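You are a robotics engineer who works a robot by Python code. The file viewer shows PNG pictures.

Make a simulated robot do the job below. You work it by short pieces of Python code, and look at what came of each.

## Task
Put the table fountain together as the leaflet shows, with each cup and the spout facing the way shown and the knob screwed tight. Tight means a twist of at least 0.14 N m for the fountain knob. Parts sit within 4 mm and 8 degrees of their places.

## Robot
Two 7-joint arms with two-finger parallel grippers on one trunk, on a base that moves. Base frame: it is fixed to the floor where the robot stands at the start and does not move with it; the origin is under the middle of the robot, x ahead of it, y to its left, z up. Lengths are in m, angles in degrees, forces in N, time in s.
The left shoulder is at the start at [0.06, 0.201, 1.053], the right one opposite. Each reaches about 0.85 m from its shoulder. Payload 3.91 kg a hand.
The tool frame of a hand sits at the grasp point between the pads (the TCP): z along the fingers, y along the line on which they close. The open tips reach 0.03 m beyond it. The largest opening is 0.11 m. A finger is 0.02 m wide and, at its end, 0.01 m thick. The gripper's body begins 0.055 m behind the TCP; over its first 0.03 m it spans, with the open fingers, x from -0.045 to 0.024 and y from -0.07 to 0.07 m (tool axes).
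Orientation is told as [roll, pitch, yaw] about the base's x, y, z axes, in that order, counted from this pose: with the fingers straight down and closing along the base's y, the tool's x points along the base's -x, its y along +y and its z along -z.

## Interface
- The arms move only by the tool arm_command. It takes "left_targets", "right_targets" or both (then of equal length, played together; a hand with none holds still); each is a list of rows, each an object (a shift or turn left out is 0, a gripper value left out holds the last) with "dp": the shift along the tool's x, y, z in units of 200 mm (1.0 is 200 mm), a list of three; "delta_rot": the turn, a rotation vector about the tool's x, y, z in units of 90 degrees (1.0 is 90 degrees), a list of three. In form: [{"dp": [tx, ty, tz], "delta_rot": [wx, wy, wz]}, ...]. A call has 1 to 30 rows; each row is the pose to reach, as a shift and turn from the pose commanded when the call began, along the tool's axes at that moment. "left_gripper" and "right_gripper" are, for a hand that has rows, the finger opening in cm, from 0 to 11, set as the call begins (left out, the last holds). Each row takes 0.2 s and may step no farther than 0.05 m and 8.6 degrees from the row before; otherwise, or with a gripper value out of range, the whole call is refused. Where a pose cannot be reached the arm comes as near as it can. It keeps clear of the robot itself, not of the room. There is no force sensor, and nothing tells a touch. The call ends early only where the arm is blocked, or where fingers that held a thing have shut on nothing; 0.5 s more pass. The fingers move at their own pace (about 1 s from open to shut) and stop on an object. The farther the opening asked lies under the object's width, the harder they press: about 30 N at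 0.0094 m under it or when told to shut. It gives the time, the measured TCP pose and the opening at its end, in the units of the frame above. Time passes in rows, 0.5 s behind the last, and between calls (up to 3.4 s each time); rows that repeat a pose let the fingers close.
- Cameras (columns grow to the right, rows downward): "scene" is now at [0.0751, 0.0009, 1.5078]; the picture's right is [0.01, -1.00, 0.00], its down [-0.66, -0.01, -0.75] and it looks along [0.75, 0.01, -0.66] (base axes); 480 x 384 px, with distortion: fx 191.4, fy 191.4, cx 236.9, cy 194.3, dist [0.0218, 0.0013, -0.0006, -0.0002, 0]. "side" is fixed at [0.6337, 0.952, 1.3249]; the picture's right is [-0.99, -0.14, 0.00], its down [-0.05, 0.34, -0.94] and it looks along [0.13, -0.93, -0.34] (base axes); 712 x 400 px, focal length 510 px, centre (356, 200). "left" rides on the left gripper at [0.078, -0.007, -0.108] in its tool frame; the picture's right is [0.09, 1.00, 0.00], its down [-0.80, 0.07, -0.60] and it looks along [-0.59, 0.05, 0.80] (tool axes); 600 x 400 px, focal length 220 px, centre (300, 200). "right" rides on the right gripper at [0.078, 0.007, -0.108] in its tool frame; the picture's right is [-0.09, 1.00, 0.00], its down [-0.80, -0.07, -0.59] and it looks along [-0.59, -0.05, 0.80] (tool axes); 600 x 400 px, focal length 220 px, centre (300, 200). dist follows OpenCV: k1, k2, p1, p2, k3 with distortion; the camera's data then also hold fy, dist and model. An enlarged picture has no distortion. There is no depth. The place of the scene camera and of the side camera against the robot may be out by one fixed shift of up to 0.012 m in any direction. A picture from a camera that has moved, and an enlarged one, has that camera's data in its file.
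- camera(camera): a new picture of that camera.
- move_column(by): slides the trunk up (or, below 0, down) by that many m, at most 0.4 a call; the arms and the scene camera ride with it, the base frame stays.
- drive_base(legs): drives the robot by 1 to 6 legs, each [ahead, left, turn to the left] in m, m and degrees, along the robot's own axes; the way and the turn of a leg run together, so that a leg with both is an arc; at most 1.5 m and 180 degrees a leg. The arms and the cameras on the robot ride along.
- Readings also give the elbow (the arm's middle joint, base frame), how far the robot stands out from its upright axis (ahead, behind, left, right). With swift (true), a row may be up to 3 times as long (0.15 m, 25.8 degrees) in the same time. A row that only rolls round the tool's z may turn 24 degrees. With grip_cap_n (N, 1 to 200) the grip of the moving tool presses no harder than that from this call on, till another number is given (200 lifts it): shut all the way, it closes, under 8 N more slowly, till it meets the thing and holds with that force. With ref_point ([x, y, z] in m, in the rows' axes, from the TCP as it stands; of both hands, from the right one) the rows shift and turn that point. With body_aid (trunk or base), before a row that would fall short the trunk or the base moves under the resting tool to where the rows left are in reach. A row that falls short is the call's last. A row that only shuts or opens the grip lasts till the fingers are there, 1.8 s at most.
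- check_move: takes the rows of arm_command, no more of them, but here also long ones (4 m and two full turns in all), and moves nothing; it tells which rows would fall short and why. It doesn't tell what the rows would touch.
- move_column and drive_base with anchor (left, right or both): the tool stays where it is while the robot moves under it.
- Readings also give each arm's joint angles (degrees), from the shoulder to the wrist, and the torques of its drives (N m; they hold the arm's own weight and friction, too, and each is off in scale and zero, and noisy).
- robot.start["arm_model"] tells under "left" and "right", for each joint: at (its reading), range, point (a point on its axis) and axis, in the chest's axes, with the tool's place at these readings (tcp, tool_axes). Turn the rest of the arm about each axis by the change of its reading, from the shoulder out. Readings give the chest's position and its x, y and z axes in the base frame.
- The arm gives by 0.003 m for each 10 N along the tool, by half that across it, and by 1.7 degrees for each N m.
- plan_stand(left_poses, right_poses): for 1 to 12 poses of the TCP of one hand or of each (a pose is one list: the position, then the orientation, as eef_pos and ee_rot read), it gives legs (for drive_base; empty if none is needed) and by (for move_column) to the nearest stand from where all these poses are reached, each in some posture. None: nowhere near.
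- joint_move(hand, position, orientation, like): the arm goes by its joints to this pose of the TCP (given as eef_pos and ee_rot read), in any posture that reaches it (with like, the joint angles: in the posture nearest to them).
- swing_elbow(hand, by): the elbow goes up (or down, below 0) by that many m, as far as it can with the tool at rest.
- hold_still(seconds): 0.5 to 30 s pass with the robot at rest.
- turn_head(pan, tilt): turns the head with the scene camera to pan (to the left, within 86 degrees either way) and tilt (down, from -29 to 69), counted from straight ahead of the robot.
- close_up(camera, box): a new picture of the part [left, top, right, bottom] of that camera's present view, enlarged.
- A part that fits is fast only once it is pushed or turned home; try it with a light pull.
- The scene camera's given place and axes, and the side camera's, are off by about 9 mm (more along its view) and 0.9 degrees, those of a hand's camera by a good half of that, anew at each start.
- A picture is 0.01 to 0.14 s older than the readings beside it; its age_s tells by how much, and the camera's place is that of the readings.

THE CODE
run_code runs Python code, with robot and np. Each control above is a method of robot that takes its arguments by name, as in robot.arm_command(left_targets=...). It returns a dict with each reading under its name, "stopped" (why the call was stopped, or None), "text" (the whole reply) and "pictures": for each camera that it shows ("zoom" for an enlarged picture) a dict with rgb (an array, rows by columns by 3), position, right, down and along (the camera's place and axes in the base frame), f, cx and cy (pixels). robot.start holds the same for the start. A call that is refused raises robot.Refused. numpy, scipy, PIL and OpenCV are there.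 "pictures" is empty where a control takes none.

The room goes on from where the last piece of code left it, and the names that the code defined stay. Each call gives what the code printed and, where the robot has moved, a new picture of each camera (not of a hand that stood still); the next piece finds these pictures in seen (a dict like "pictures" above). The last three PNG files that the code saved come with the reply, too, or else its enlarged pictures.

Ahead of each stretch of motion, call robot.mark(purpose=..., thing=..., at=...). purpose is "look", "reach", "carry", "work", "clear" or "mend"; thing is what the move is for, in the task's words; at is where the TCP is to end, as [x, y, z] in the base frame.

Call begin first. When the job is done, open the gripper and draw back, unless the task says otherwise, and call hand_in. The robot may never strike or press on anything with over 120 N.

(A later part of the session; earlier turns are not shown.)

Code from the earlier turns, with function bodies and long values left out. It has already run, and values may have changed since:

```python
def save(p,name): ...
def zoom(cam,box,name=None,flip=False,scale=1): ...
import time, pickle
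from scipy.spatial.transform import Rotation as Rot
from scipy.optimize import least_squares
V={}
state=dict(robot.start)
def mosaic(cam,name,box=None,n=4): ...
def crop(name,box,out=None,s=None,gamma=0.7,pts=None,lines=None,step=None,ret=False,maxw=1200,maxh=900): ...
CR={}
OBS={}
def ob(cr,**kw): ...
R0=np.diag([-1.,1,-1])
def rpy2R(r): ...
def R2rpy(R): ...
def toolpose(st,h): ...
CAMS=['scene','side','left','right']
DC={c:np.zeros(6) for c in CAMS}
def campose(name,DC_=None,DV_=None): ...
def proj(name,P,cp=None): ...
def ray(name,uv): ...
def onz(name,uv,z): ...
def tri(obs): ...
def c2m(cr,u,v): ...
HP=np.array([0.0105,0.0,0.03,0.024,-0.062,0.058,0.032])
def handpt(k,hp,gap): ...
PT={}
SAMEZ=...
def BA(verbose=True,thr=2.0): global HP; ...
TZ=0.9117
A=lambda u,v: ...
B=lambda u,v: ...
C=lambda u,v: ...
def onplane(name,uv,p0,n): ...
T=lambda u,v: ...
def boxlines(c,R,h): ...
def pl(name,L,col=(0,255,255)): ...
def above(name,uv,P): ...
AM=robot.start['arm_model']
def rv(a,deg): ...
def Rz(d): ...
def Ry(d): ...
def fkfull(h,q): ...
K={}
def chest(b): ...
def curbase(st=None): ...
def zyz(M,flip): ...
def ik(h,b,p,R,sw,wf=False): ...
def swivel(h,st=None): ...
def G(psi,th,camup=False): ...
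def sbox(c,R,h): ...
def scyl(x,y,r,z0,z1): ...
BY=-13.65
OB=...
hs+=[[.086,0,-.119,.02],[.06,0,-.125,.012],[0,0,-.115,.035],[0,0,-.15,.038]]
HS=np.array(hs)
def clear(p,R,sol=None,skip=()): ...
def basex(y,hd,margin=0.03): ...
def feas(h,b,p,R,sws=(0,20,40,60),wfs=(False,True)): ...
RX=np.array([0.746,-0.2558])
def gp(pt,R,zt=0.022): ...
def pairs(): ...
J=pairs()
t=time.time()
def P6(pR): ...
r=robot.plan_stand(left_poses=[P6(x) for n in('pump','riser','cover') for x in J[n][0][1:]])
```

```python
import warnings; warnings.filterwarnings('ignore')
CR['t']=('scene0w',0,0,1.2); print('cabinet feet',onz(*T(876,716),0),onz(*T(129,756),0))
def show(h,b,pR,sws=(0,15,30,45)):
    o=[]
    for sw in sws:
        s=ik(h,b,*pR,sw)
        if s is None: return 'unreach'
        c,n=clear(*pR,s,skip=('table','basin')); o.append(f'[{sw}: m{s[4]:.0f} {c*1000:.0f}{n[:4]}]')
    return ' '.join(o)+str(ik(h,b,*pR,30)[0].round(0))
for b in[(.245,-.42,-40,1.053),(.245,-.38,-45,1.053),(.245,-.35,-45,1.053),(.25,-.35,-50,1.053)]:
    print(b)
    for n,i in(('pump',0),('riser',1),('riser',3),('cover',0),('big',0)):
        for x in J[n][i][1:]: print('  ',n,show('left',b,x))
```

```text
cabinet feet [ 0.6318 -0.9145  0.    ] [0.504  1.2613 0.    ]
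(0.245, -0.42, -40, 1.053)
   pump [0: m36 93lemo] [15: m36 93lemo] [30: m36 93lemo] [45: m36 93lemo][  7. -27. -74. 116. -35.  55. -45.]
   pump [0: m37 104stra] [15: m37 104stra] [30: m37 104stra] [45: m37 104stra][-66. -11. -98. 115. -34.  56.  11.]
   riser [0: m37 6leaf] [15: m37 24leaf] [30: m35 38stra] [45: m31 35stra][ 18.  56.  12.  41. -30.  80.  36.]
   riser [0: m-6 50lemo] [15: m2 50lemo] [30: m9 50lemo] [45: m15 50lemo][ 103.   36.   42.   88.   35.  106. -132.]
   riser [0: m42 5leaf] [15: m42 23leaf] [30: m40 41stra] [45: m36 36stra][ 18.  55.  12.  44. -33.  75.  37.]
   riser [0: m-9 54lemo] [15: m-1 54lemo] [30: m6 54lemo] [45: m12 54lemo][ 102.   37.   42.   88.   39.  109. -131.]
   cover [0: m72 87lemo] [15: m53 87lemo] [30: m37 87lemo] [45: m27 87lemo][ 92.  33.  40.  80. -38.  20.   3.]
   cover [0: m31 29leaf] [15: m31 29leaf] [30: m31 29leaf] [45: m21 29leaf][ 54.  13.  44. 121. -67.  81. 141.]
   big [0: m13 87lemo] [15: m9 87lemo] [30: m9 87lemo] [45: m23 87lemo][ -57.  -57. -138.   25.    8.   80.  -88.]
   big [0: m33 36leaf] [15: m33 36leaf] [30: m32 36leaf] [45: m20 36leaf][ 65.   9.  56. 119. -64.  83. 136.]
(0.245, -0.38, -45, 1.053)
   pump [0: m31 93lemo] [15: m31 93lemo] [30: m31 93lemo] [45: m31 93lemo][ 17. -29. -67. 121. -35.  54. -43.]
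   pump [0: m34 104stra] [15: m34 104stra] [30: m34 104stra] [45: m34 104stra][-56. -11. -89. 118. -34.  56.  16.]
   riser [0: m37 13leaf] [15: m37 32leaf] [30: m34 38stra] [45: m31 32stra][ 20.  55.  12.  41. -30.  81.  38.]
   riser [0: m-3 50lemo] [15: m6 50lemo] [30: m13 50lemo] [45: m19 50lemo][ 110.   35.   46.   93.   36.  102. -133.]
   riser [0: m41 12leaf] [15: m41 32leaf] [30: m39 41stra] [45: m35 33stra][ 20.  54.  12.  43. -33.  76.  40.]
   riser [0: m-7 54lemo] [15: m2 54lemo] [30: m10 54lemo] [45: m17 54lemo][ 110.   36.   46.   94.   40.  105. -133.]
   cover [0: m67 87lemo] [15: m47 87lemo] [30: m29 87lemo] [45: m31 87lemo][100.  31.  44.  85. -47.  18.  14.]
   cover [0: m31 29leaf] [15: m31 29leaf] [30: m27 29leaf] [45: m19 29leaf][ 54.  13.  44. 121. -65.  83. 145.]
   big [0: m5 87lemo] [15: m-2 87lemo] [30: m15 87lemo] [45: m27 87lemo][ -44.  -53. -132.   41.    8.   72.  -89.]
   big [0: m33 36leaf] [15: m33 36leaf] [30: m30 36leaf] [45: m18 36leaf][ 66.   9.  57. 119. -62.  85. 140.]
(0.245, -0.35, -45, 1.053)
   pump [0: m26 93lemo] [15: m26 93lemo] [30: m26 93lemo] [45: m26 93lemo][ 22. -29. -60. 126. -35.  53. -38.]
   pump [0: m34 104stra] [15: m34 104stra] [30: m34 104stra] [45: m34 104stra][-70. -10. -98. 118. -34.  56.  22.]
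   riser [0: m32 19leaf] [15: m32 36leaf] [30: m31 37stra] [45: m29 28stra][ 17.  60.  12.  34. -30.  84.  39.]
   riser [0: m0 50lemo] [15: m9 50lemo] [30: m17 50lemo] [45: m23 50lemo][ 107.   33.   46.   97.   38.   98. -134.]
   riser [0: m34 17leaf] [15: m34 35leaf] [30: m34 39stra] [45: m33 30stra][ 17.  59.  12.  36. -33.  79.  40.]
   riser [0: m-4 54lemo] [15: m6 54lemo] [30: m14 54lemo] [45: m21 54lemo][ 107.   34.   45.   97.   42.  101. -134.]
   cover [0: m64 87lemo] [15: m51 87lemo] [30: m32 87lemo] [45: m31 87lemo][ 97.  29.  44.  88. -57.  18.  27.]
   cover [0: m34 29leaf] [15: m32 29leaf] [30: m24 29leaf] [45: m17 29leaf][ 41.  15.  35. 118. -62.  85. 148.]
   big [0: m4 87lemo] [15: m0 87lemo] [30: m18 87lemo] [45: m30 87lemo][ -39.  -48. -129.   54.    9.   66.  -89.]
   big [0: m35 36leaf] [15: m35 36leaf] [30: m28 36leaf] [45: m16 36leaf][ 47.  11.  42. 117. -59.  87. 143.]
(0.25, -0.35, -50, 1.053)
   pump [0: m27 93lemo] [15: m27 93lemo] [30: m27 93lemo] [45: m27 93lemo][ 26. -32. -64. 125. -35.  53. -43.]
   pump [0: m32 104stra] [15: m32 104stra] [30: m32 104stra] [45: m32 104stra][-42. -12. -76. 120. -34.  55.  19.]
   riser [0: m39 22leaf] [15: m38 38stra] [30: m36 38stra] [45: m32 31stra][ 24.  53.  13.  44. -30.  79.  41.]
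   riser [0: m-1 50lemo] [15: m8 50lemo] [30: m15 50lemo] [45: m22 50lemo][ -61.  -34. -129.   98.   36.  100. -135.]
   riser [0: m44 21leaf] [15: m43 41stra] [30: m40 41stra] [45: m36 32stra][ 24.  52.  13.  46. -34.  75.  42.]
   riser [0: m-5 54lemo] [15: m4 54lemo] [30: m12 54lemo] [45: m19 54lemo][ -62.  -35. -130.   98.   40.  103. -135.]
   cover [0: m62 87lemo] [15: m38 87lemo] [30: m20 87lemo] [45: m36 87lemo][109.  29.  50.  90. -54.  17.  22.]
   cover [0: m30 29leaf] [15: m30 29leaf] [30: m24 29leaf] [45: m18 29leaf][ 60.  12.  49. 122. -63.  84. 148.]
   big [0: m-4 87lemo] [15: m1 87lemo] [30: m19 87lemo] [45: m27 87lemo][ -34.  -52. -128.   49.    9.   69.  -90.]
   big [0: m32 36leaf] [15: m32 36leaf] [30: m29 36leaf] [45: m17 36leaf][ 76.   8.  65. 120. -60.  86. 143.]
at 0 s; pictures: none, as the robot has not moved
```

```python
CMD={}
def upd(r):
    for k,v in r.items():
        if k not in('pictures',): state[k]=v
    if r.get('stopped'): print('STOPPED:',r['stopped'])
    return r
def leg_to(x,y,hd,frm=None):
    b=frm if frm is not None else state['robot x, y, heading']; d=Rz(-b[2])[:2,:2]@[x-b[0],y-b[1]]; t=np.radians(hd-b[2])
    if abs(t)>1e-4: d=Rz(-np.degrees(t)/2)[:2,:2]@d*(t/2)/np.sin(t/2)
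    return [float(d[0]),float(d[1]),float(np.degrees(t))]
robot.mark(purpose='reach',thing='pump',at=[0.585,-0.023,0.96])
r=upd(robot.drive_base(legs=[leg_to(0.10,-0.24,-47)])); print(state['robot x, y, heading'])
if not r['stopped']:
    r=upd(robot.drive_base(legs=[leg_to(0.25,-0.35,-47)]))
    r=upd(robot.turn_head(pan=62,tilt=41)); print(r['text'])
```

```text
[0.098, -0.2361, -46.7]
clock: 6.5
left_eef_pos: [0.667, -0.513, 1.2393]
left_ee_rot: [-0.1, 0.1, -46.8]
left_finger_gap: 0.1102
left_joint angles: [-23.1, 10.2, -0.2, 73.9, -18.9, 103.3, 19.7]
left_joint torques: [-3.04, -6.52, 1.39, -6.71, -0.01, 0.09, 0.02]
left_elbow: [0.5465, -0.2334, 1.3747]
right_eef_pos: [0.431, -0.7589, 1.2313]
right_ee_rot: [0.0, 0.1, -46.9]
right_finger_gap: 0.1102
right_joint angles: [-14.5, 15.8, 16.7, 71.5, -22.1, 103.2, 27.8]
right_joint torques: [-3.66, -8.04, 3.03, -5.44, -0.03, -0.14, -0.02]
right_elbow: [0.1382, -0.6597, 1.365]
trunk travel left (down, up): [-0.497, 0.093]
robot x, y, heading: [0.2557, -0.3561, -46.8]
stands out: [0.471, 0.287, 0.367, 0.369]
chest position: [0.254, -0.3513, 1.0533]
chest axes: [[0.6833, -0.7301, -0.0015], [0.7301, 0.6833, -0.0001], [0.0011, -0.001, 1.0]]
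head pan, tilt: [61.9, 41.1]
at 6 s; pictures: scene, right, left, side
```

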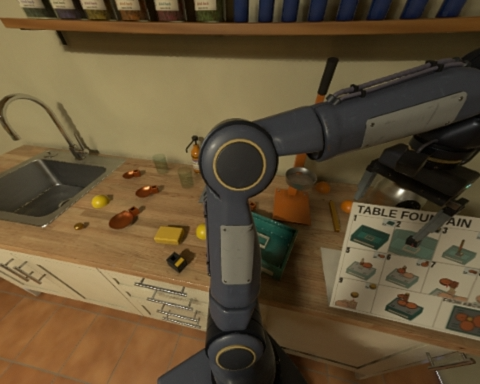

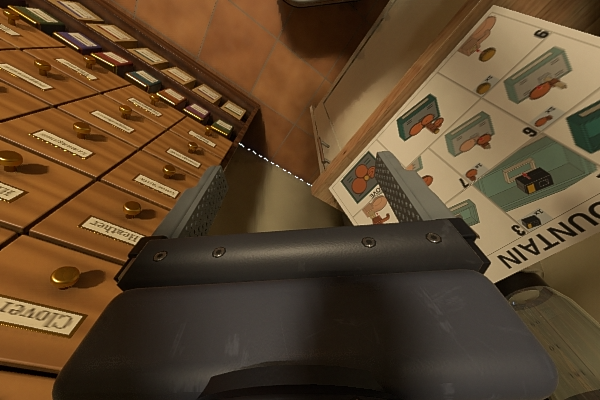

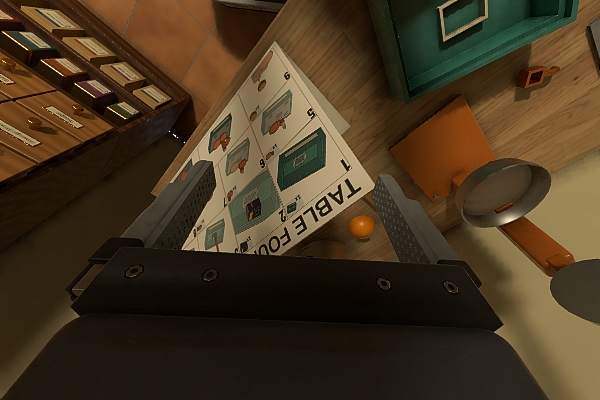

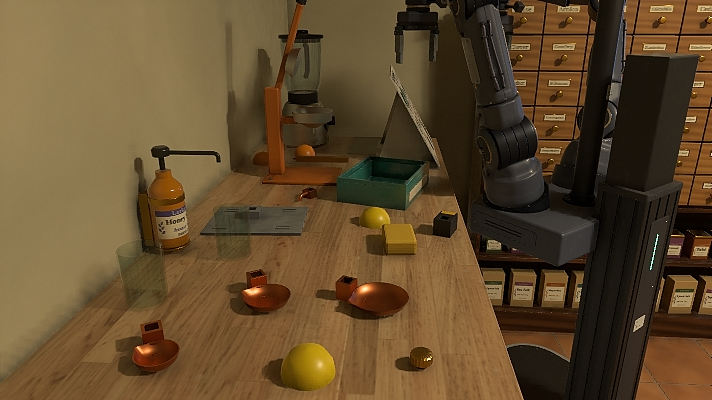

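```python
mosaic('left','left1',[300,0,600,200]); mosaic('side','side1',[356,0,534,100]); mosaic('scene','scene1',[60,160,380,288],6)
allp=lambda n:[proj(n,P) for P in PT.values()]
crop('left1',[150,0,1200,600],'a.png',s=1.15,gamma=0.55,pts=allp('left1'))
p,R=toolpose(state,'left')
crop('side1',[120,0,380,280],'b.png',s=3,gamma=0.5,pts=[proj('side1',p+R@handpt(k,HP,.1102)) for k in('tpp','tpm','tmp','tmm','s1','s2','s3','s4')])
crop('scene1',[560,150,1760,750],'c.png',s=1,gamma=0.6,pts=allp('scene1'))
```

```text
a.png left1 origin 150 0 scale 1.15
b.png side1 origin 120 0 scale 3
c.png scene1 origin 560 150 scale 1
at 6 s; pictures: a.png, b.png, c.png
```

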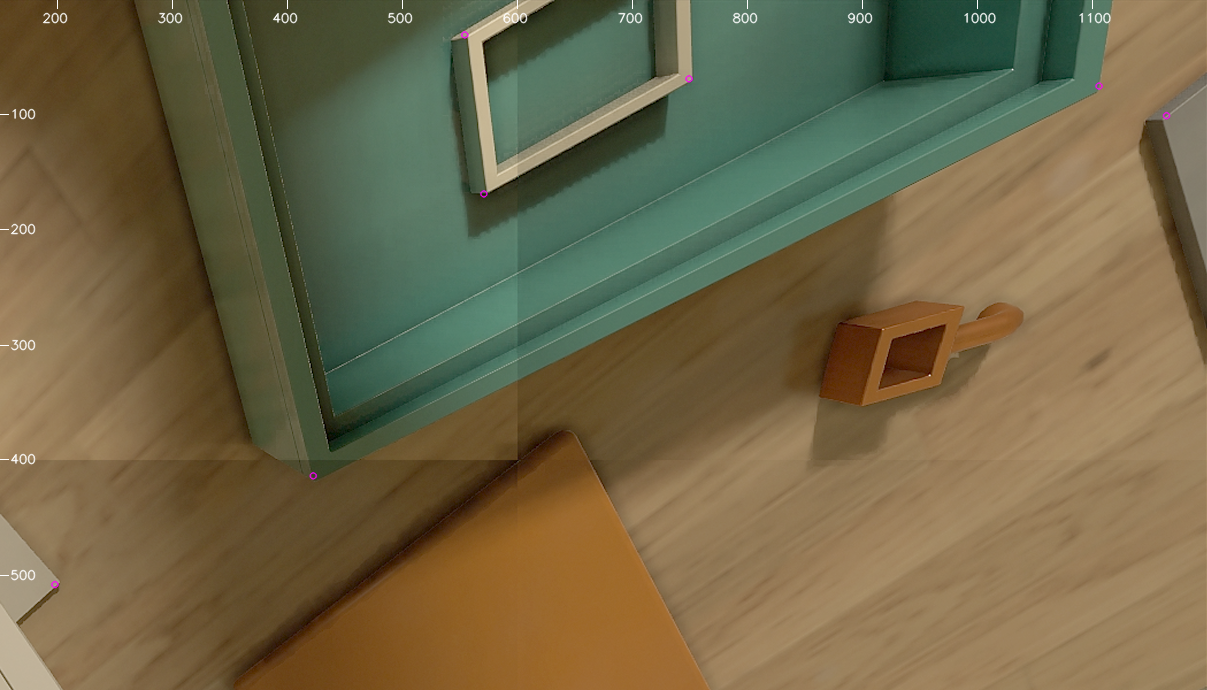

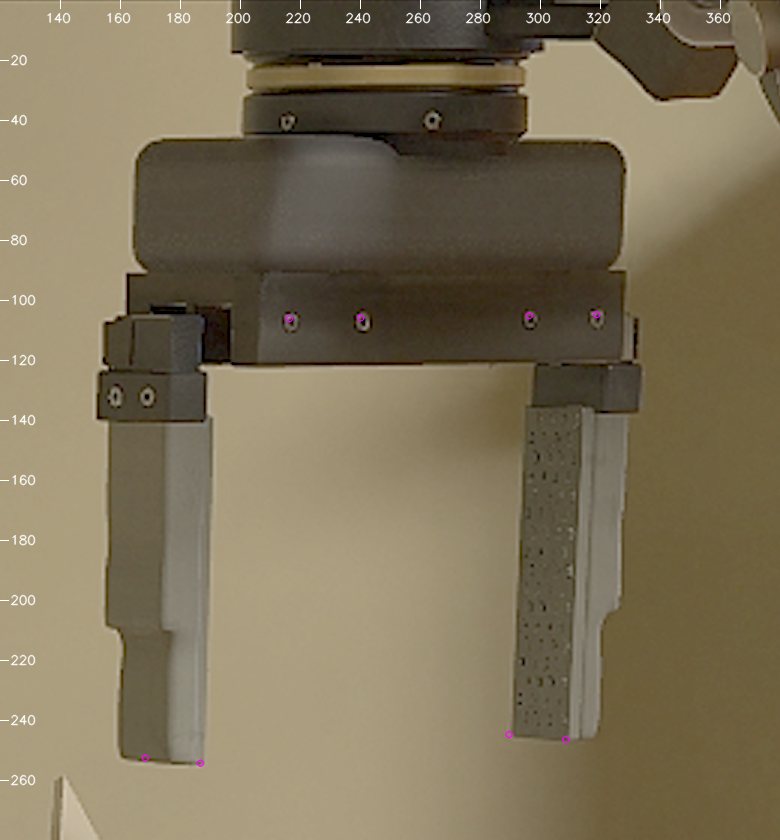

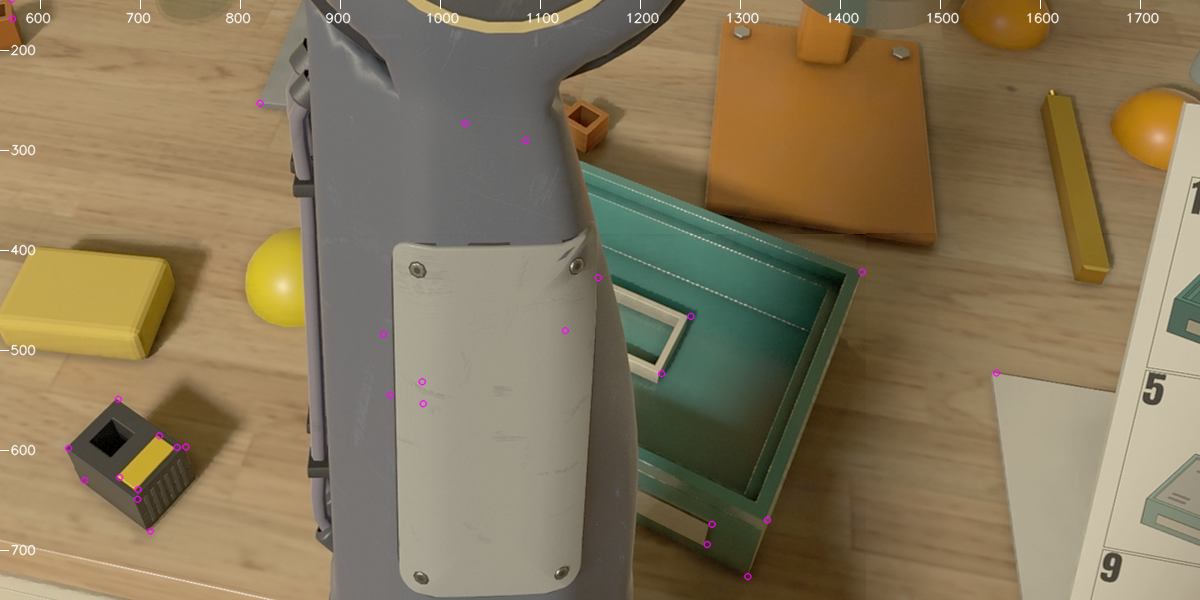

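```python
ob('a.png',fFRt=(467,34),fBRt=(486,195),fBLt=(693,81),bBLt=(1101,92),bBRt=(315,477),cFRt=(1162,120),s1=(964,306),s2=(941,384),s3=(863,405),s4=(884,329))
ob('b.png',L_s4=(291,322),L_s3=(362.5,321.5),L_s2=(530.5,319),L_s1=(597.5,318),L_tmm=(512,737),L_tmp=(568,740),L_tpp=(204,765))
ob(('side0r',100,60,3),s1=(432,752),s2=(284,719),s3=(401,670),s4=(546,701),r1=(1100,139),r2=(177,124))
crop('scene1',[600,520,780,700],'a.png',s=4.5,gamma=0.5)
crop('scene1',[1100,220,1720,740],'b.png',s=1.8,gamma=0.6)
crop('scene1',[1560,230,1720,450],'c.png',s=4,gamma=0.7)
```

```text
a.png scene1 origin 600 520 scale 4.5
b.png scene1 origin 1100 220 scale 1.8
c.png scene1 origin 1560 230 scale 4
at 6 s; pictures: a.png, b.png, c.png
```

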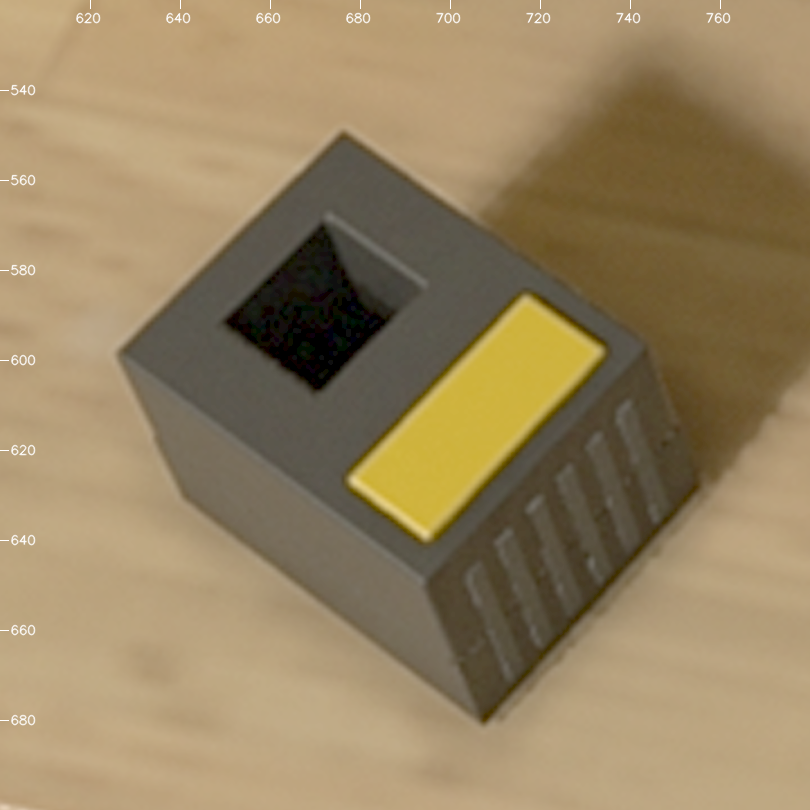

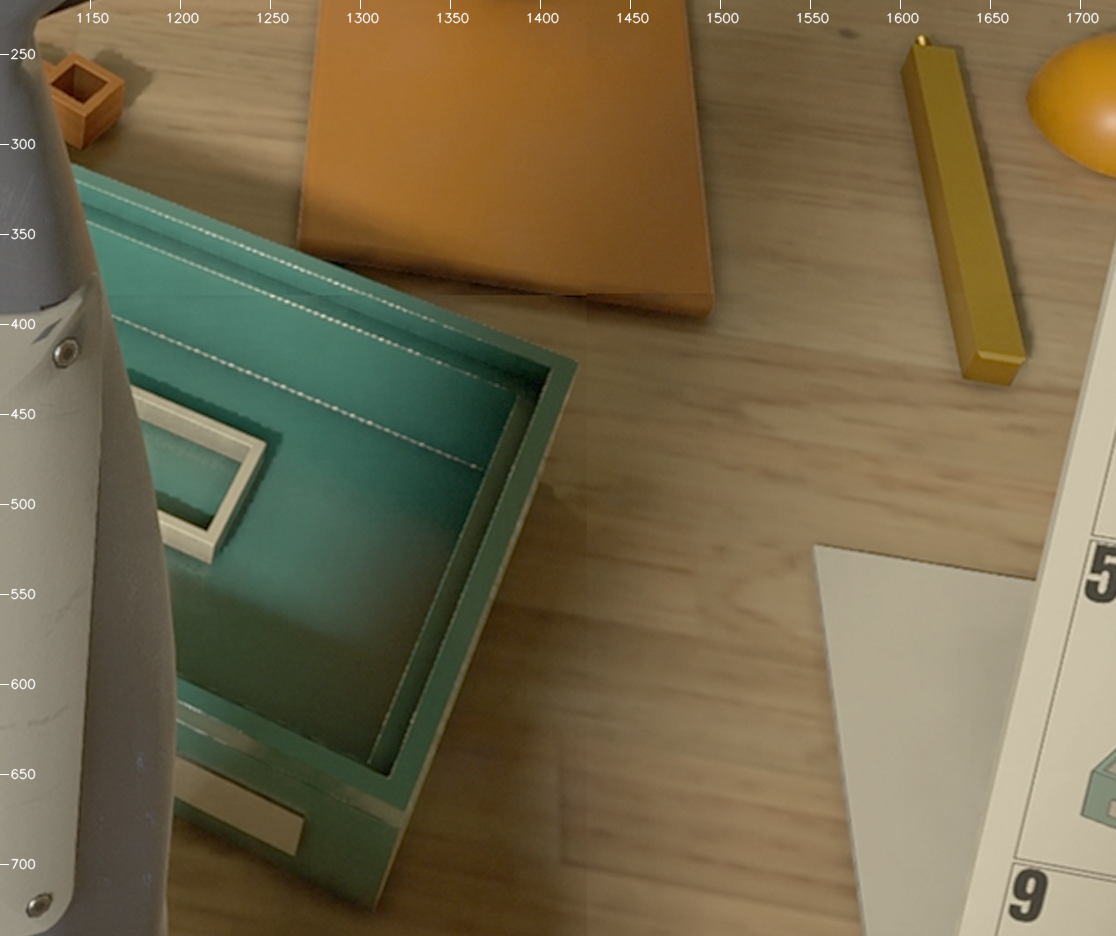

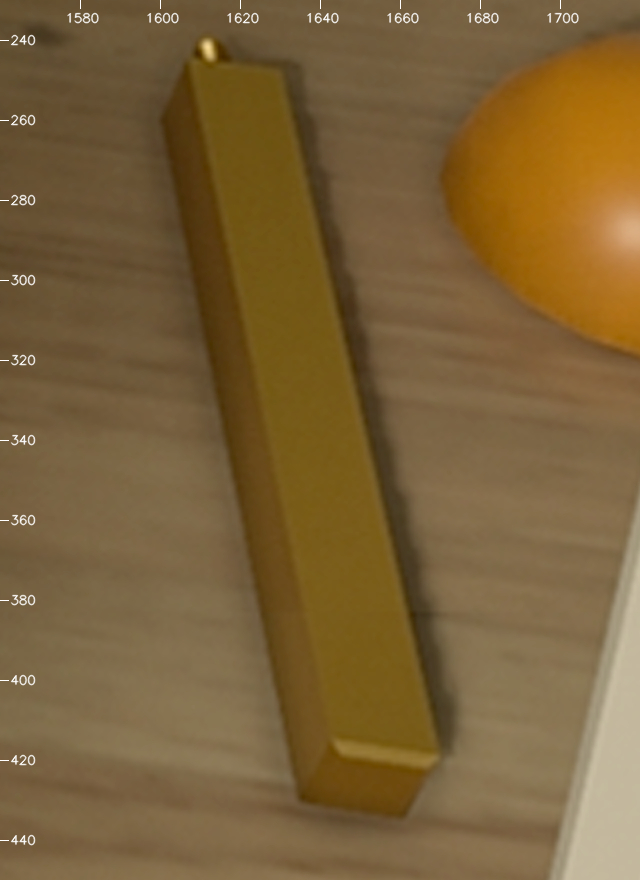

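```python
ob('a.png',pBLt=(343,128),pBRt=(648,340),pFLt=(116,353),pFRt=(425,580),pFLb=(184,497),pFRb=(484,726),yBL=(526,291),yBR=(608,350),yFL=(346,481),yFR=(427,543))
ob('b.png',bBRt=(578,362),bFRt=(405,811),bFRb=(373,909),lTR=(304,817),lBR=(296,856),fBRt=(266,441),fFRt=(214,546),stand=(814,545),s3=(75,54),s4=(87,107))
OBS[('scene1','s2')]=OBS.pop(('scene1','s3')); ob('b.png',s3=(125,81))
ob('c.png',r1=(332,739),r2=(192,62))
sd=BA()
def rect(keys,P=None):
    # FL,FR,BR,BL -> centre, heading of F->B, sizes
    Q=np.array([PT[k] for k in keys]) if P is None else np.array(P)
    w=(Q[2]+Q[3]-Q[0]-Q[1])/2; u=(Q[1]+Q[2]-Q[0]-Q[3])/2
    d=w*np.linalg.norm(w)+(Rz(90)@u)*np.linalg.norm(u)
    return Q.mean(0),round(np.degrees(np.arctan2(d[1],d[0])),2),round(np.linalg.norm(u),4),round(np.linalg.norm(w),4)
for o in 'bfpc': print(o,rect([o+k+'t' for k in('FL','FR','BR','BL')]))
print('table',PT['bFLb'],'riser',PT['r1'],PT['r2'])
print('hole',rect(None,[onz(*A(*q),PT['pFLt'][2]) for q in[(222,321),(318,394),(429,286),(329,215)]]))
from scipy.ndimage import uniform_filter1d
def plan(start,wps,smooth=2.0):
    """wps: (p,R[,speed share]); rounded corners, eased ends"""
    N=10; ps=[start[0]]; qs=[Rot.from_matrix(start[1]).as_quat()]; p0,Ra=start
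    for w in wps:
        p1,Rb=np.array(w[0],float),w[1]; sp=w[2] if len(w)>2 else 1
        r=Rot.from_matrix(Ra.T@Rb).as_rotvec(); n=max(1,int(np.ceil(N*max(np.linalg.norm(p1-p0)/0.047,np.degrees(np.linalg.norm(r))/8.2)/sp)))
        for i in range(1,n+1):
            ps.append(p0+(p1-p0)*i/n); q=Rot.from_matrix(Ra@Rot.from_rotvec(r*i/n).as_matrix()).as_quat(); qs.append(q*np.sign(q@qs[-1]))
        p0,Ra=p1,Rb
    X=np.hstack([ps,qs]); k=int(smooth*N/2)
    X=np.vstack([X[:1]]*k+[X]+[X[-1:]]*k)
    if k: X=uniform_filter1d(X,2*k+1,axis=0,mode='nearest')
    n=int(np.ceil((len(X)-1)/N)); t=np.linspace(0,len(X)-1,n+1)[1:]
    Y=np.array([np.interp(t,np.arange(len(X)),X[:,j]) for j in range(7)]).T
    return [(y[:3],Rot.from_quat(y[3:]).as_matrix()) for y in Y]
def rows(start,poses):
    p0,Ra=start
    return [{'dp':(Ra.T@(p-p0)/0.2).tolist(),'delta_rot':(Rot.from_matrix(Ra.T@R).as_rotvec()/(np.pi/2)).tolist()} for p,R in poses]
def cur(h='left'): return CMD.get(h) or toolpose(state,h)
def test(wps,h='left',smooth=2.0,sw=None,start=None,skip=(),b=None,every=3):
    st=start or cur(h); P=plan(st,wps,smooth); sw=swivel(h) if sw is None else sw; print(len(P),'rows, swivel',round(sw))
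    worst=(9,)
    for i,(p,R) in enumerate(P):
        s=ik(h,b or curbase(),p,R,sw); c=clear(p,R,s,skip); worst=min(worst,(round(c[0],3),c[1],i))
        if i%every==0 or i==len(P)-1: print(' ',i,p.round(3),None if s is None else s[0].round(0),round(c[0],3),c[1])
    print('worst',worst)
    if start is None and b is None:
        Q=P if len(P)<=30 else [P[int(round(i))] for i in np.linspace(0,len(P)-1,30)]
        print(robot.check_move(**{h+'_targets':rows(st,Q)})['text'])
def rep(h='left'):
    p,R=toolpose(state,h); c=cur(h)
    print(h,'t',state['clock'],'pos',p,'err mm',((p-c[0])*1000).round(1),'deg',np.degrees(Rot.from_matrix(R@c[1].T).as_rotvec()).round(2),'gap',state[h+'_finger_gap'],'sw',round(swivel(h)),'\n   q',state[h+'_joint angles'],'tau',state[h+'_joint torques'])
LOG=[]
def go(wps,h='left',grip=None,smooth=2.0,cap=None,quiet=False,P=None,**kw):
    P=P or plan(cur(h),wps,smooth)
    while P:
        Q,P=P[:30],P[30:]; a={h+'_targets':rows(cur(h),Q)}
        if grip is not None: a[h+'_gripper']=grip
        if cap is not None: a['grip_cap_n']=cap
        r=upd(robot.arm_command(**a,**kw)); CMD[h]=Q[-1]; LOG.append(({k:v for k,v in r.items() if k!='pictures'},Q[-1]))
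        if r['stopped']: print(r['text']); rep(h); CMD.pop(h); return False
    if not quiet: rep(h)
    return True
pc,py,_,_=rect(['p'+k+'t' for k in('FL','FR','BR','BL')])
Rg=G(py,0)
W=[([.70,-.33,1.22],G(-38,0)),([.64,-.08,1.10],G(-22,0)),([pc[0],pc[1],1.03],Rg),([pc[0],pc[1],1.0],Rg,.5)]
test(W)
```

```text
rms 0.5436187603238586
   scene0 pFRt [-2.6  0.5]
   side0 bBRt [-0.6 -2. ]
   scene0 m1 [-0.3  2.1]
   scene1 s4 [-0.5  4.7]
scene [-9.906   1.5041  1.4527] [-0.6676 -0.1681 -0.0351] sd [0.5304 1.3674 1.2002] [0.086  0.0748 0.0529]
side [-3.0214  5.9813 -1.0999] [0.4014 0.1957 0.1498] sd [1.4316 1.8399 1.3821] [0.0476 0.0646 0.0733]
left [ 2.4808 -3.5011  4.8455] [ 0.292  -0.0227  0.0088] sd [0.2922 1.0347 1.4087] [0.0908 0.0639 0.0581]
right [ 1.2635  1.7613 -5.6075] [-0.2965  0.1132  0.3815] sd [0.3156 1.0372 1.4204] [0.0931 0.0746 0.0732]
HP [ 0.0096  0.0007  0.0294  0.0237 -0.0645  0.046   0.0253] [0.0002 0.0003 0.0016 0.0004 0.0017 0.0001 0.0001]
b (array([ 0.7273, -0.2638,  0.9719]), np.float64(-13.76), np.float64(0.2184), np.float64(0.1687))
f (array([ 0.7443, -0.2638,  0.9284]), np.float64(-13.64), np.float64(0.0611), np.float64(0.0454))
p (array([ 0.5854, -0.0227,  0.946 ]), np.float64(-18.18), np.float64(0.0514), np.float64(0.0351))
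c (array([ 0.9838, -0.0314,  0.9157]), np.float64(7.2), np.float64(0.1535), np.float64(0.2032))
table [ 0.6711 -0.1378  0.9114] riser [ 0.8629 -0.532   0.9265] [ 1.0206 -0.5244  0.9257]
hole (array([ 0.5887, -0.0134,  0.9461]), np.float64(-19.01), np.float64(0.0167), np.float64(0.0168))
16 rows, swivel 29
  0 [ 0.669 -0.501  1.238] [-23.   9.  -2.  76. -19. 103.  19.] 0.113 leaflet
  3 [ 0.691 -0.379  1.225] [ 21.  -8.  24.  88. -17. 100.   6.] 0.123 leaflet
  6 [ 0.682 -0.253  1.183] [ 28. -24.   5. 101. -16.  94. -11.] 0.13 table
  9 [ 0.653 -0.133  1.125] [ 41. -31. -12. 111. -19.  84. -31.] 0.13 table
  12 [ 0.602 -0.04   1.05 ] [ 42. -32. -37. 118. -24.  70. -46.] 0.13 table
  15 [ 0.585 -0.023  1.   ] [ 36. -31. -50. 122. -29.  60. -46.] 0.128 lemon1
worst (np.float64(0.113), 'leaflet', 0)
every row is in reach
at 6 s; pictures: scene, side
```

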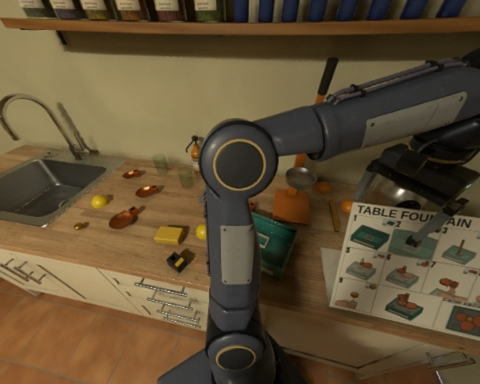

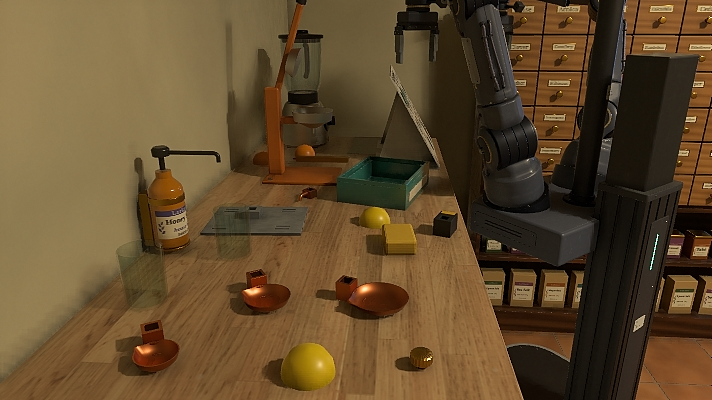

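```python
OBS.pop(('scene1','s4'))
robot.mark(purpose='reach',thing='pump',at=[float(pc[0]),float(pc[1]),0.957])
go(W,grip=7.2)
mosaic('left','left2',[150,0,450,300])
crop('left2',[0,200,1200,1100],'a.png',s=1,gamma=0.55,pts=allp('left2'))
```

```text
left t 10.2 pos [ 0.5855 -0.0216  1.0007] err mm [0.1 1.1 0.7] deg [-0.16  0.16 -0.12] gap 0.0718 sw 76 
   q [0.5, -62.0, -48.5, 121.9, -57.9, 91.0, -14.9] tau [3.28, 9.16, 4.39, -4.24, 0.02, 0.1, 0.06]
a.png left2 origin 0 200 scale 1
at 10 s; pictures: scene, left, side, a.png
```

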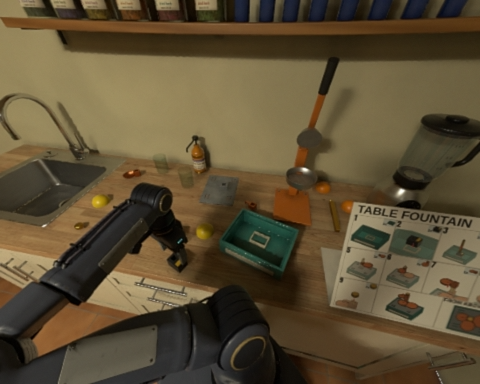

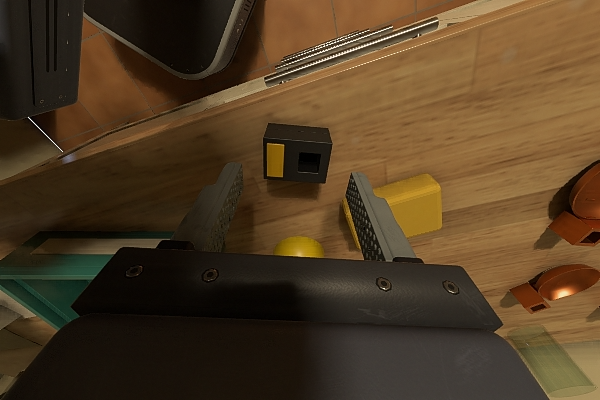

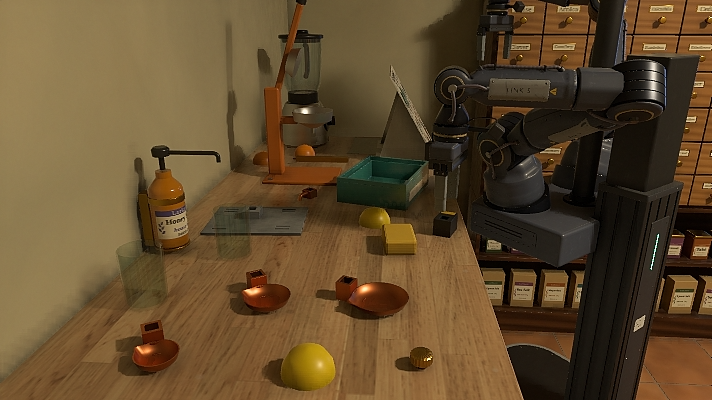

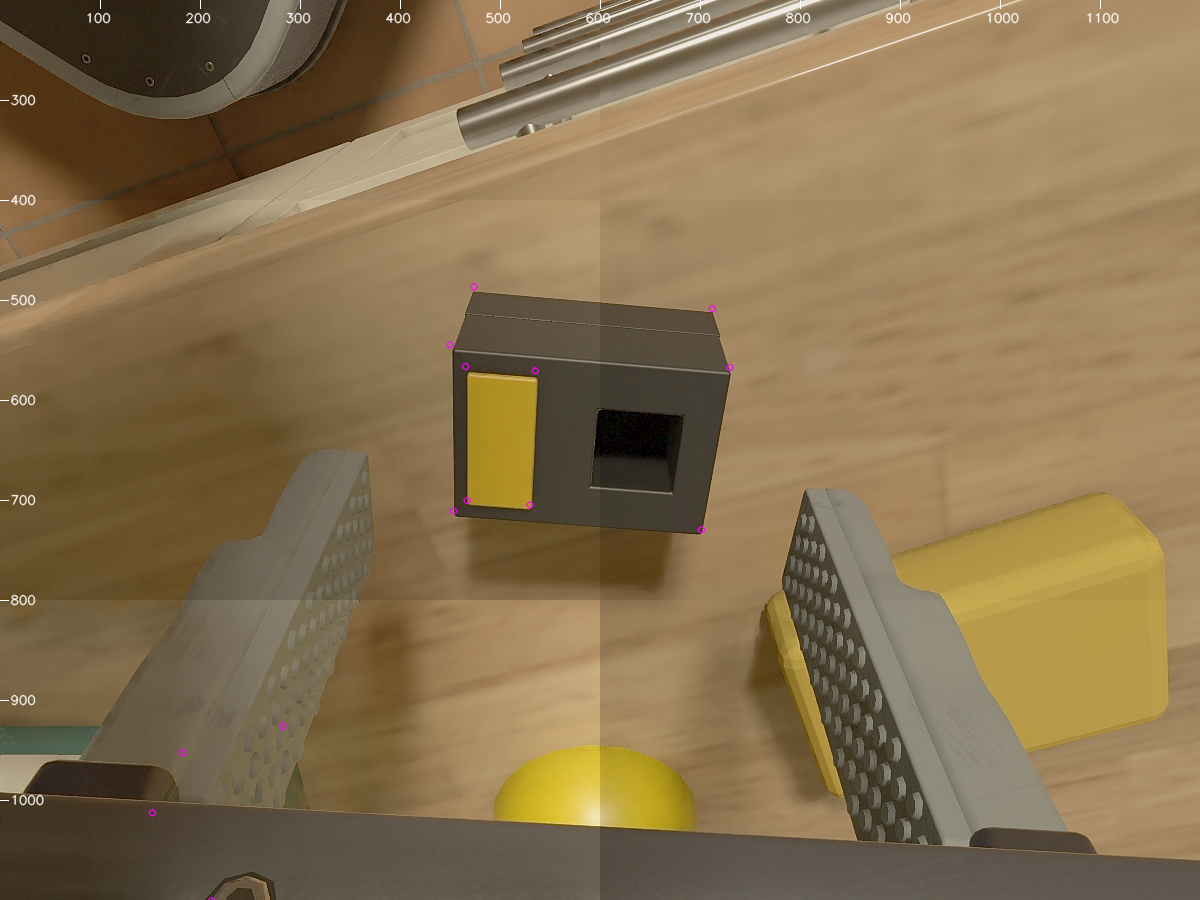

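```python
ob('a.png',pFRb=(473,292),pFLb=(713,313),pFRt=(453,350),pFLt=(731,374),pBLt=(702,534),pBRt=(455,516),yFR=(467.5,374),yFL=(538,380),yBL=(532,510),yBR=(467.5,505),L_tmp=(367,455),L_tmm=(373,548),L_tpp=(807,490),L_tpm=(781,581))
mosaic('scene','scene2',[60,160,380,288],6); mosaic('side','side2',[356,140,534,240])
crop('scene2',[820,60,1460,700],'a.png',s=1.5,gamma=0.6,pts=allp('scene2'))
crop('scene2',[1100,400,1280,550],'b.png',s=5,gamma=0.8)
p,R=toolpose(state,'left')
crop('side2',[250,80,470,400],'c.png',s=3,gamma=0.5,pts=[proj('side2',p+R@handpt(k,HP,.0718)) for k in('tpp','tpm','tmp','tmm','s1','s2','s3','s4')])
```

```text
a.png scene2 origin 820 60 scale 1.5
b.png scene2 origin 1100 400 scale 5
c.png side2 origin 250 80 scale 3
at 10 s; pictures: a.png, b.png, c.png
```

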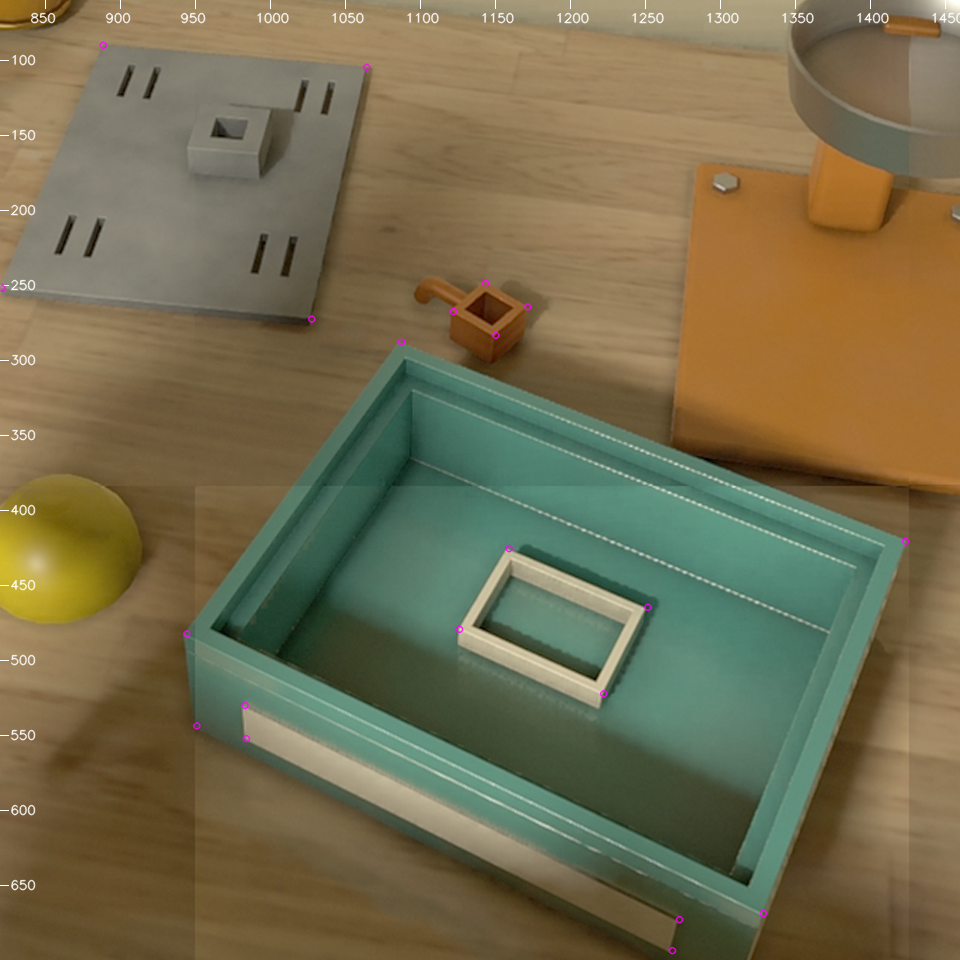

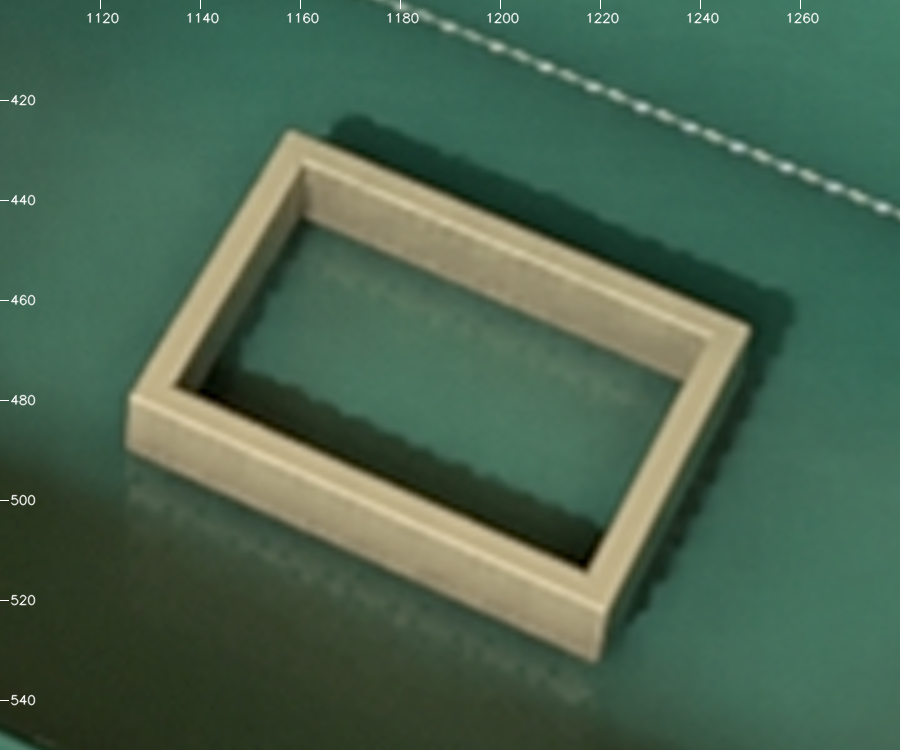

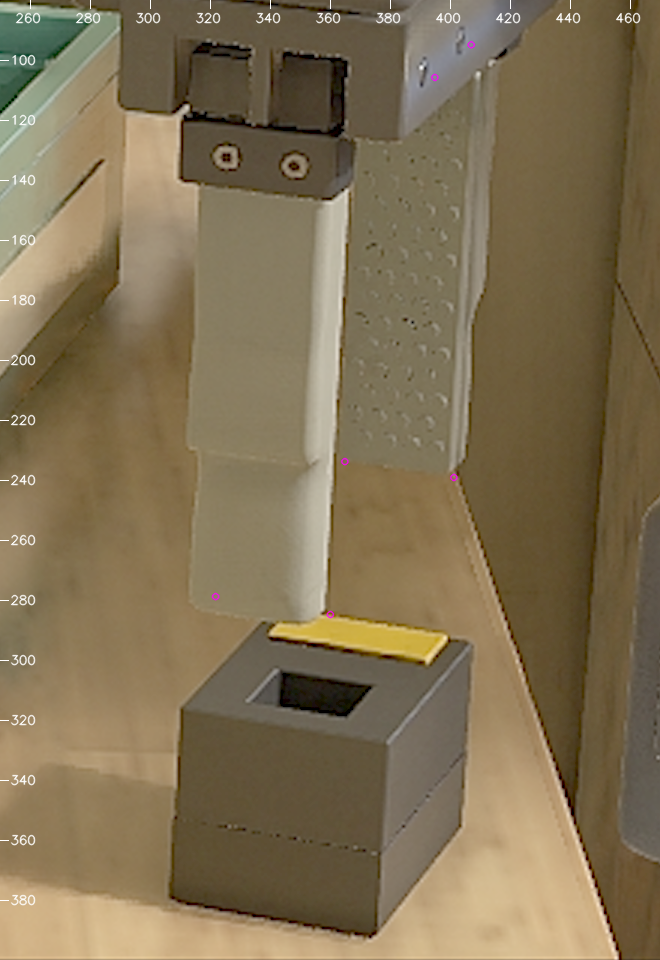

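```python
ob('a.png',cBLt=(102,45),cBRt=(367,67),cFRt=(312,319),cFLt=(2,289),bBLt=(402,342),bBRt=(906,541),bFLt=(186,634),bFRt=(763,913),lTL=(243,705),lTR=(678,919),s1=(451,312),s2=(485,283),s3=(528,307),s4=(495,335),
   o1=(189,148),o2=(259,152),o3=(271,108),o4=(204,105))
ob(('side0',780,720,2.2),o1=(565,279),o2=(593,227),o3=(444,227),o4=(414,279))
ob('b.png',fBLt=(289,127),fBRt=(752,326),fFRt=(606,609),fFLt=(129,397))
ob('c.png',L_s4=(424,72),L_s3=(461,39),L_tmp=(449,472))
EH={}  # (clock,hand)-> error of the reading, in base axes
def truetool(st,h,EH_=None):
    p,R=toolpose(st,h); e=(EH if EH_ is None else EH_).get((st['clock'],h),np.zeros(6)); return p+e[:3],Rot.from_rotvec(e[3:]).as_matrix()@R
def campose(name,DC_=None,EH_=None):
    v=V[name]; d=(DC_ or DC)[v['cam']]; p=v['pos']+v['R']@d[:3]; R=v['R']@Rot.from_rotvec(d[3:]).as_matrix()
    e=(EH if EH_ is None else EH_).get((v['state']['clock'],v['cam']))
    if e is not None:
        c=np.array(v['state'][v['cam']+'_eef_pos']) if v['cam']!='scene' else v['pos']; E=Rot.from_rotvec(e[3:]).as_matrix(); p=c+e[:3]+E@(p-c); R=E@R
    return p,R
def BA(verbose=True,thr=2.0):
    global HP
    cnt={}
    for (_,k) in OBS: cnt[k]=cnt.get(k,0)+1
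    names=sorted(k for k in cnt if k[1]!='_' and cnt[k]>=2)
    P0=[tri([(n,uv) for (n,kk),uv in OBS.items() if kk==k]) for k in names]; ix={k:i for i,k in enumerate(names)}
    items=[(n,k,np.array(uv)) for (n,k),uv in OBS.items() if k in ix or k[1]=='_']; items.sort(key=lambda x:x[0])
    views=sorted({n for n,_,_ in items}); hh={'L':'left','R':'right'}
    ek=sorted({(V[n]['state']['clock'],V[n]['cam']) for n in views if V[n]['cam']!='side'}|{(V[n]['state']['clock'],hh[k[0]]) for n,k,_ in items if k[1]=='_'})
    HP0=np.array([0.0100,0.0,0.03,0.024,-0.062,0.05,0.03]); nv=len(ek)
    x0=np.concatenate([np.concatenate([DC[c] for c in CAMS]),HP,np.concatenate([EH.get(k,np.zeros(6)) for k in ek]),np.ravel(P0)])
    byv={n:[it for it in items if it[0]==n] for n in views}
    UV={n:np.array([it[2] for it in byv[n]]) for n in views}; SG={n:np.array([2.5 if it[1][1:3]=='_t' else 1. for it in byv[n]])[:,None] for n in views}
    def un(x): return {c:x[6*i:6*i+6] for i,c in enumerate(CAMS)},x[24:31],{n:x[31+6*i:37+6*i] for i,n in enumerate(ek)},x[31+6*nv:].reshape(-1,3)
    def res(x):
        dc,hp,eh,P=un(x); r=[]
        for n in views:
            st=V[n]['state']; tp={}; X=[]
            for _,k,uv in byv[n]:
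                if k[1]=='_':
                    h=hh[k[0]]
                    if h not in tp: tp[h]=truetool(st,h,eh)
                    X.append(tp[h][0]+tp[h][1]@handpt(k[2:],hp,st[h+'_finger_gap']))
                else: X.append(P[ix[k]])
            r.append(((proj(n,np.array(X),campose(n,dc,eh))-UV[n])/SG[n]).ravel())
        for c in CAMS:
            s=1 if c in('scene','side') else 0.55
            r.append(dc[c][:3]/(0.007*s)); r.append(dc[c][3:]/np.radians(0.6*s))
        for k in ek: r.append(eh[k][:3]/0.0008); r.append(eh[k][3:]/np.radians(0.12))
        r.append((hp-HP0)/np.array([.002,.001,.001,.005,.01,.01,.01]))
        for g in SAMEZ:
            z=np.array([P[ix[k]][2] for k in g if k in ix]); r.append((z-z.mean())/0.0002)
        return np.concatenate(r)
    s=least_squares(res,x0,x_scale=1e-3,loss='soft_l1',f_scale=2,max_nfev=15)
    dc,HP,eh,P=un(s.x); DC.update(dc); EH.update(eh); PT.update(dict(zip(names,P)))
    r=res(s.x)[:2*len(items)].reshape(-1,2)
    if verbose:
        print('rms',np.sqrt((r**2).mean()))
        for (n,k,uv),e in zip(items,r):
            if np.linalg.norm(e)>thr: print('  ',n,k,e.round(1))
        for i,c in enumerate(CAMS): print(c,(DC[c][:3]*1000).round(1),np.degrees(DC[c][3:]).round(2))
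        for k in ek: print(k,(EH[k][:3]*1000).round(1),np.degrees(EH[k][3:]).round(2))
        print('HP',HP)
SAMEZ+=[['o1','o2','o3','o4'],['s1','s2','s3','s4'],['r1','r2'],[a+b for a in 'gmk' for b in '1234']]
BA()
for o in 'bfpc': print(o,rect([o+k+'t' for k in('FL','FR','BR','BL')]))
print('boss',rect(['o1','o2','o3','o4']),'table',PT['bFLb'],'riser',PT['r1'],PT['r2'])
print('frame inner',rect(None,[onz(*B(*q),PT['fFLt'][2]) for q in[(172,385),(589,573),(710,336),(303,163)]]),above(*B(599,663),PT['fFRt']))
```

```text
rms 0.6454762459171948
   left2 L_tmp [ 0.1 -4.5]
   left2 L_tmm [ 0.5 -2.1]
   left2 L_tpp [ 0.6 -4.7]
   left2 L_tpm [ 1.4 -3.4]
   scene0 pFRt [-2.8  0.5]
   side0 bBRt [-0.4 -2.1]
   side2 L_s4 [2.4 1. ]
   side2 L_s3 [2.4 1.1]
scene [-9.7  1.7  2.1] [-0.68 -0.26 -0.14]
side [0.5 7.1 0.7] [0.45 0.06 0.14]
left [ 2.4 -3.7  5. ] [ 0.53  0.12 -0.03]
right [ 1.1  1.4 -5.5] [-0.29  0.19  0.3 ]
(0.0, 'left') [-0.5 -0.1 -0. ] [-0.11 -0.25  0.  ]
(0.0, 'right') [ 0.9  0.2 -0.1] [-0.    0.07 -0.01]
(0.0, 'scene') [-0.2  0.2  0.1] [-0.01  0.01  0.01]
(6.5, 'left') [ 0.2 -0.1 -0.1] [-0.07 -0.04 -0.03]
(6.5, 'scene') [ 0.2 -0.1 -0.2] [ 0.    0.   -0.02]
(10.2, 'left') [-0.6 -0.2  0.3] [ 0.09  0.27 -0.08]
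(10.2, 'scene') [ 0. -0.  0.] [-0.    0.02  0.03]
HP [ 0.0096  0.0008  0.0299  0.0238 -0.064   0.0461  0.0253]
b (array([ 0.7268, -0.2628,  0.9722]), np.float64(-13.61), np.float64(0.2183), np.float64(0.1683))
f (array([ 0.7436, -0.2626,  0.9288]), np.float64(-13.52), np.float64(0.061), np.float64(0.0453))
p (array([ 0.5849, -0.0223,  0.9461]), np.float64(-18.23), np.float64(0.0513), np.float64(0.0349))
c (array([ 0.9821, -0.0302,  0.9161]), np.float64(7.35), np.float64(0.1533), np.float64(0.2027))
boss (array([ 0.9981, -0.0442,  0.9342]), np.float64(7.65), np.float64(0.0366), np.float64(0.037)) table [ 0.6704 -0.137   0.9117] riser [ 0.8629 -0.5303  0.9267] [ 1.0199 -0.5218  0.9266]
frame inner (array([ 0.7435, -0.2624,  0.9288]), np.float64(-13.39), np.float64(0.0534), np.float64(0.0372)) [ 0.7146 -0.2869  0.9183]
at 10 s; pictures: none, as the robot has not moved
```

```python
for n in('left0','left1','left2'):
    v=V[n]; p,R=toolpose(v['state'],'left'); print(n,R.T@(v['pos']-p),np.degrees(Rot.from_matrix(R.T@v['R']).as_rotvec()),v['state']['left_ee_rot'])
r=robot.camera(camera='left'); print(r['text']); print({k:v for k,v in r['pictures']['left'].items() if k!='rgb'}, V['left2']['pos'],V['left2']['R'].T)
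print(r.keys()); print({k:v for k,v in seen['left'].items() if k!='rgb'})
```

```text
left0 [ 0.0797 -0.0071 -0.1083] [-29.6151 -27.0752  81.891 ] [0.0, 0.2, 0.0]
left1 [ 0.0772 -0.0063 -0.1072] [-29.5084 -26.8988  81.9544] [-0.1, 0.1, -46.8]
left2 [ 0.0762 -0.0073 -0.1079] [-29.5283 -26.8778  81.9543] [-0.2, 0.1, -18.3]
taken
{'position': array([ 0.5112, -0.0043,  1.1088]), 'right': array([ 0.2304,  0.9731, -0.001 ]), 'down': array([ 0.7839, -0.1851,  0.5926]), 'along': array([ 0.5765, -0.1374, -0.8055]), 'f': 220.2, 'cx': 300.0, 'cy': 200.0, 'age_s': 0.03} [ 0.5112 -0.0043  1.1088] [[ 0.2305  0.9731 -0.001 ]
 [ 0.7839 -0.1851  0.5926]
 [ 0.5765 -0.1374 -0.8055]]
dict_keys(['stopped', 'text', 'taken', 'pictures'])
{'position': array([ 0.5112, -0.0043,  1.1088]), 'right': array([ 0.2304,  0.9731, -0.001 ]), 'down': array([ 0.7839, -0.1851,  0.5926]), 'along': array([ 0.5765, -0.1374, -0.8055]), 'f': 220.2, 'cx': 300.0, 'cy': 200.0, 'age_s': 0.03}
at 10 s; pictures: none, as the robot has not moved
```

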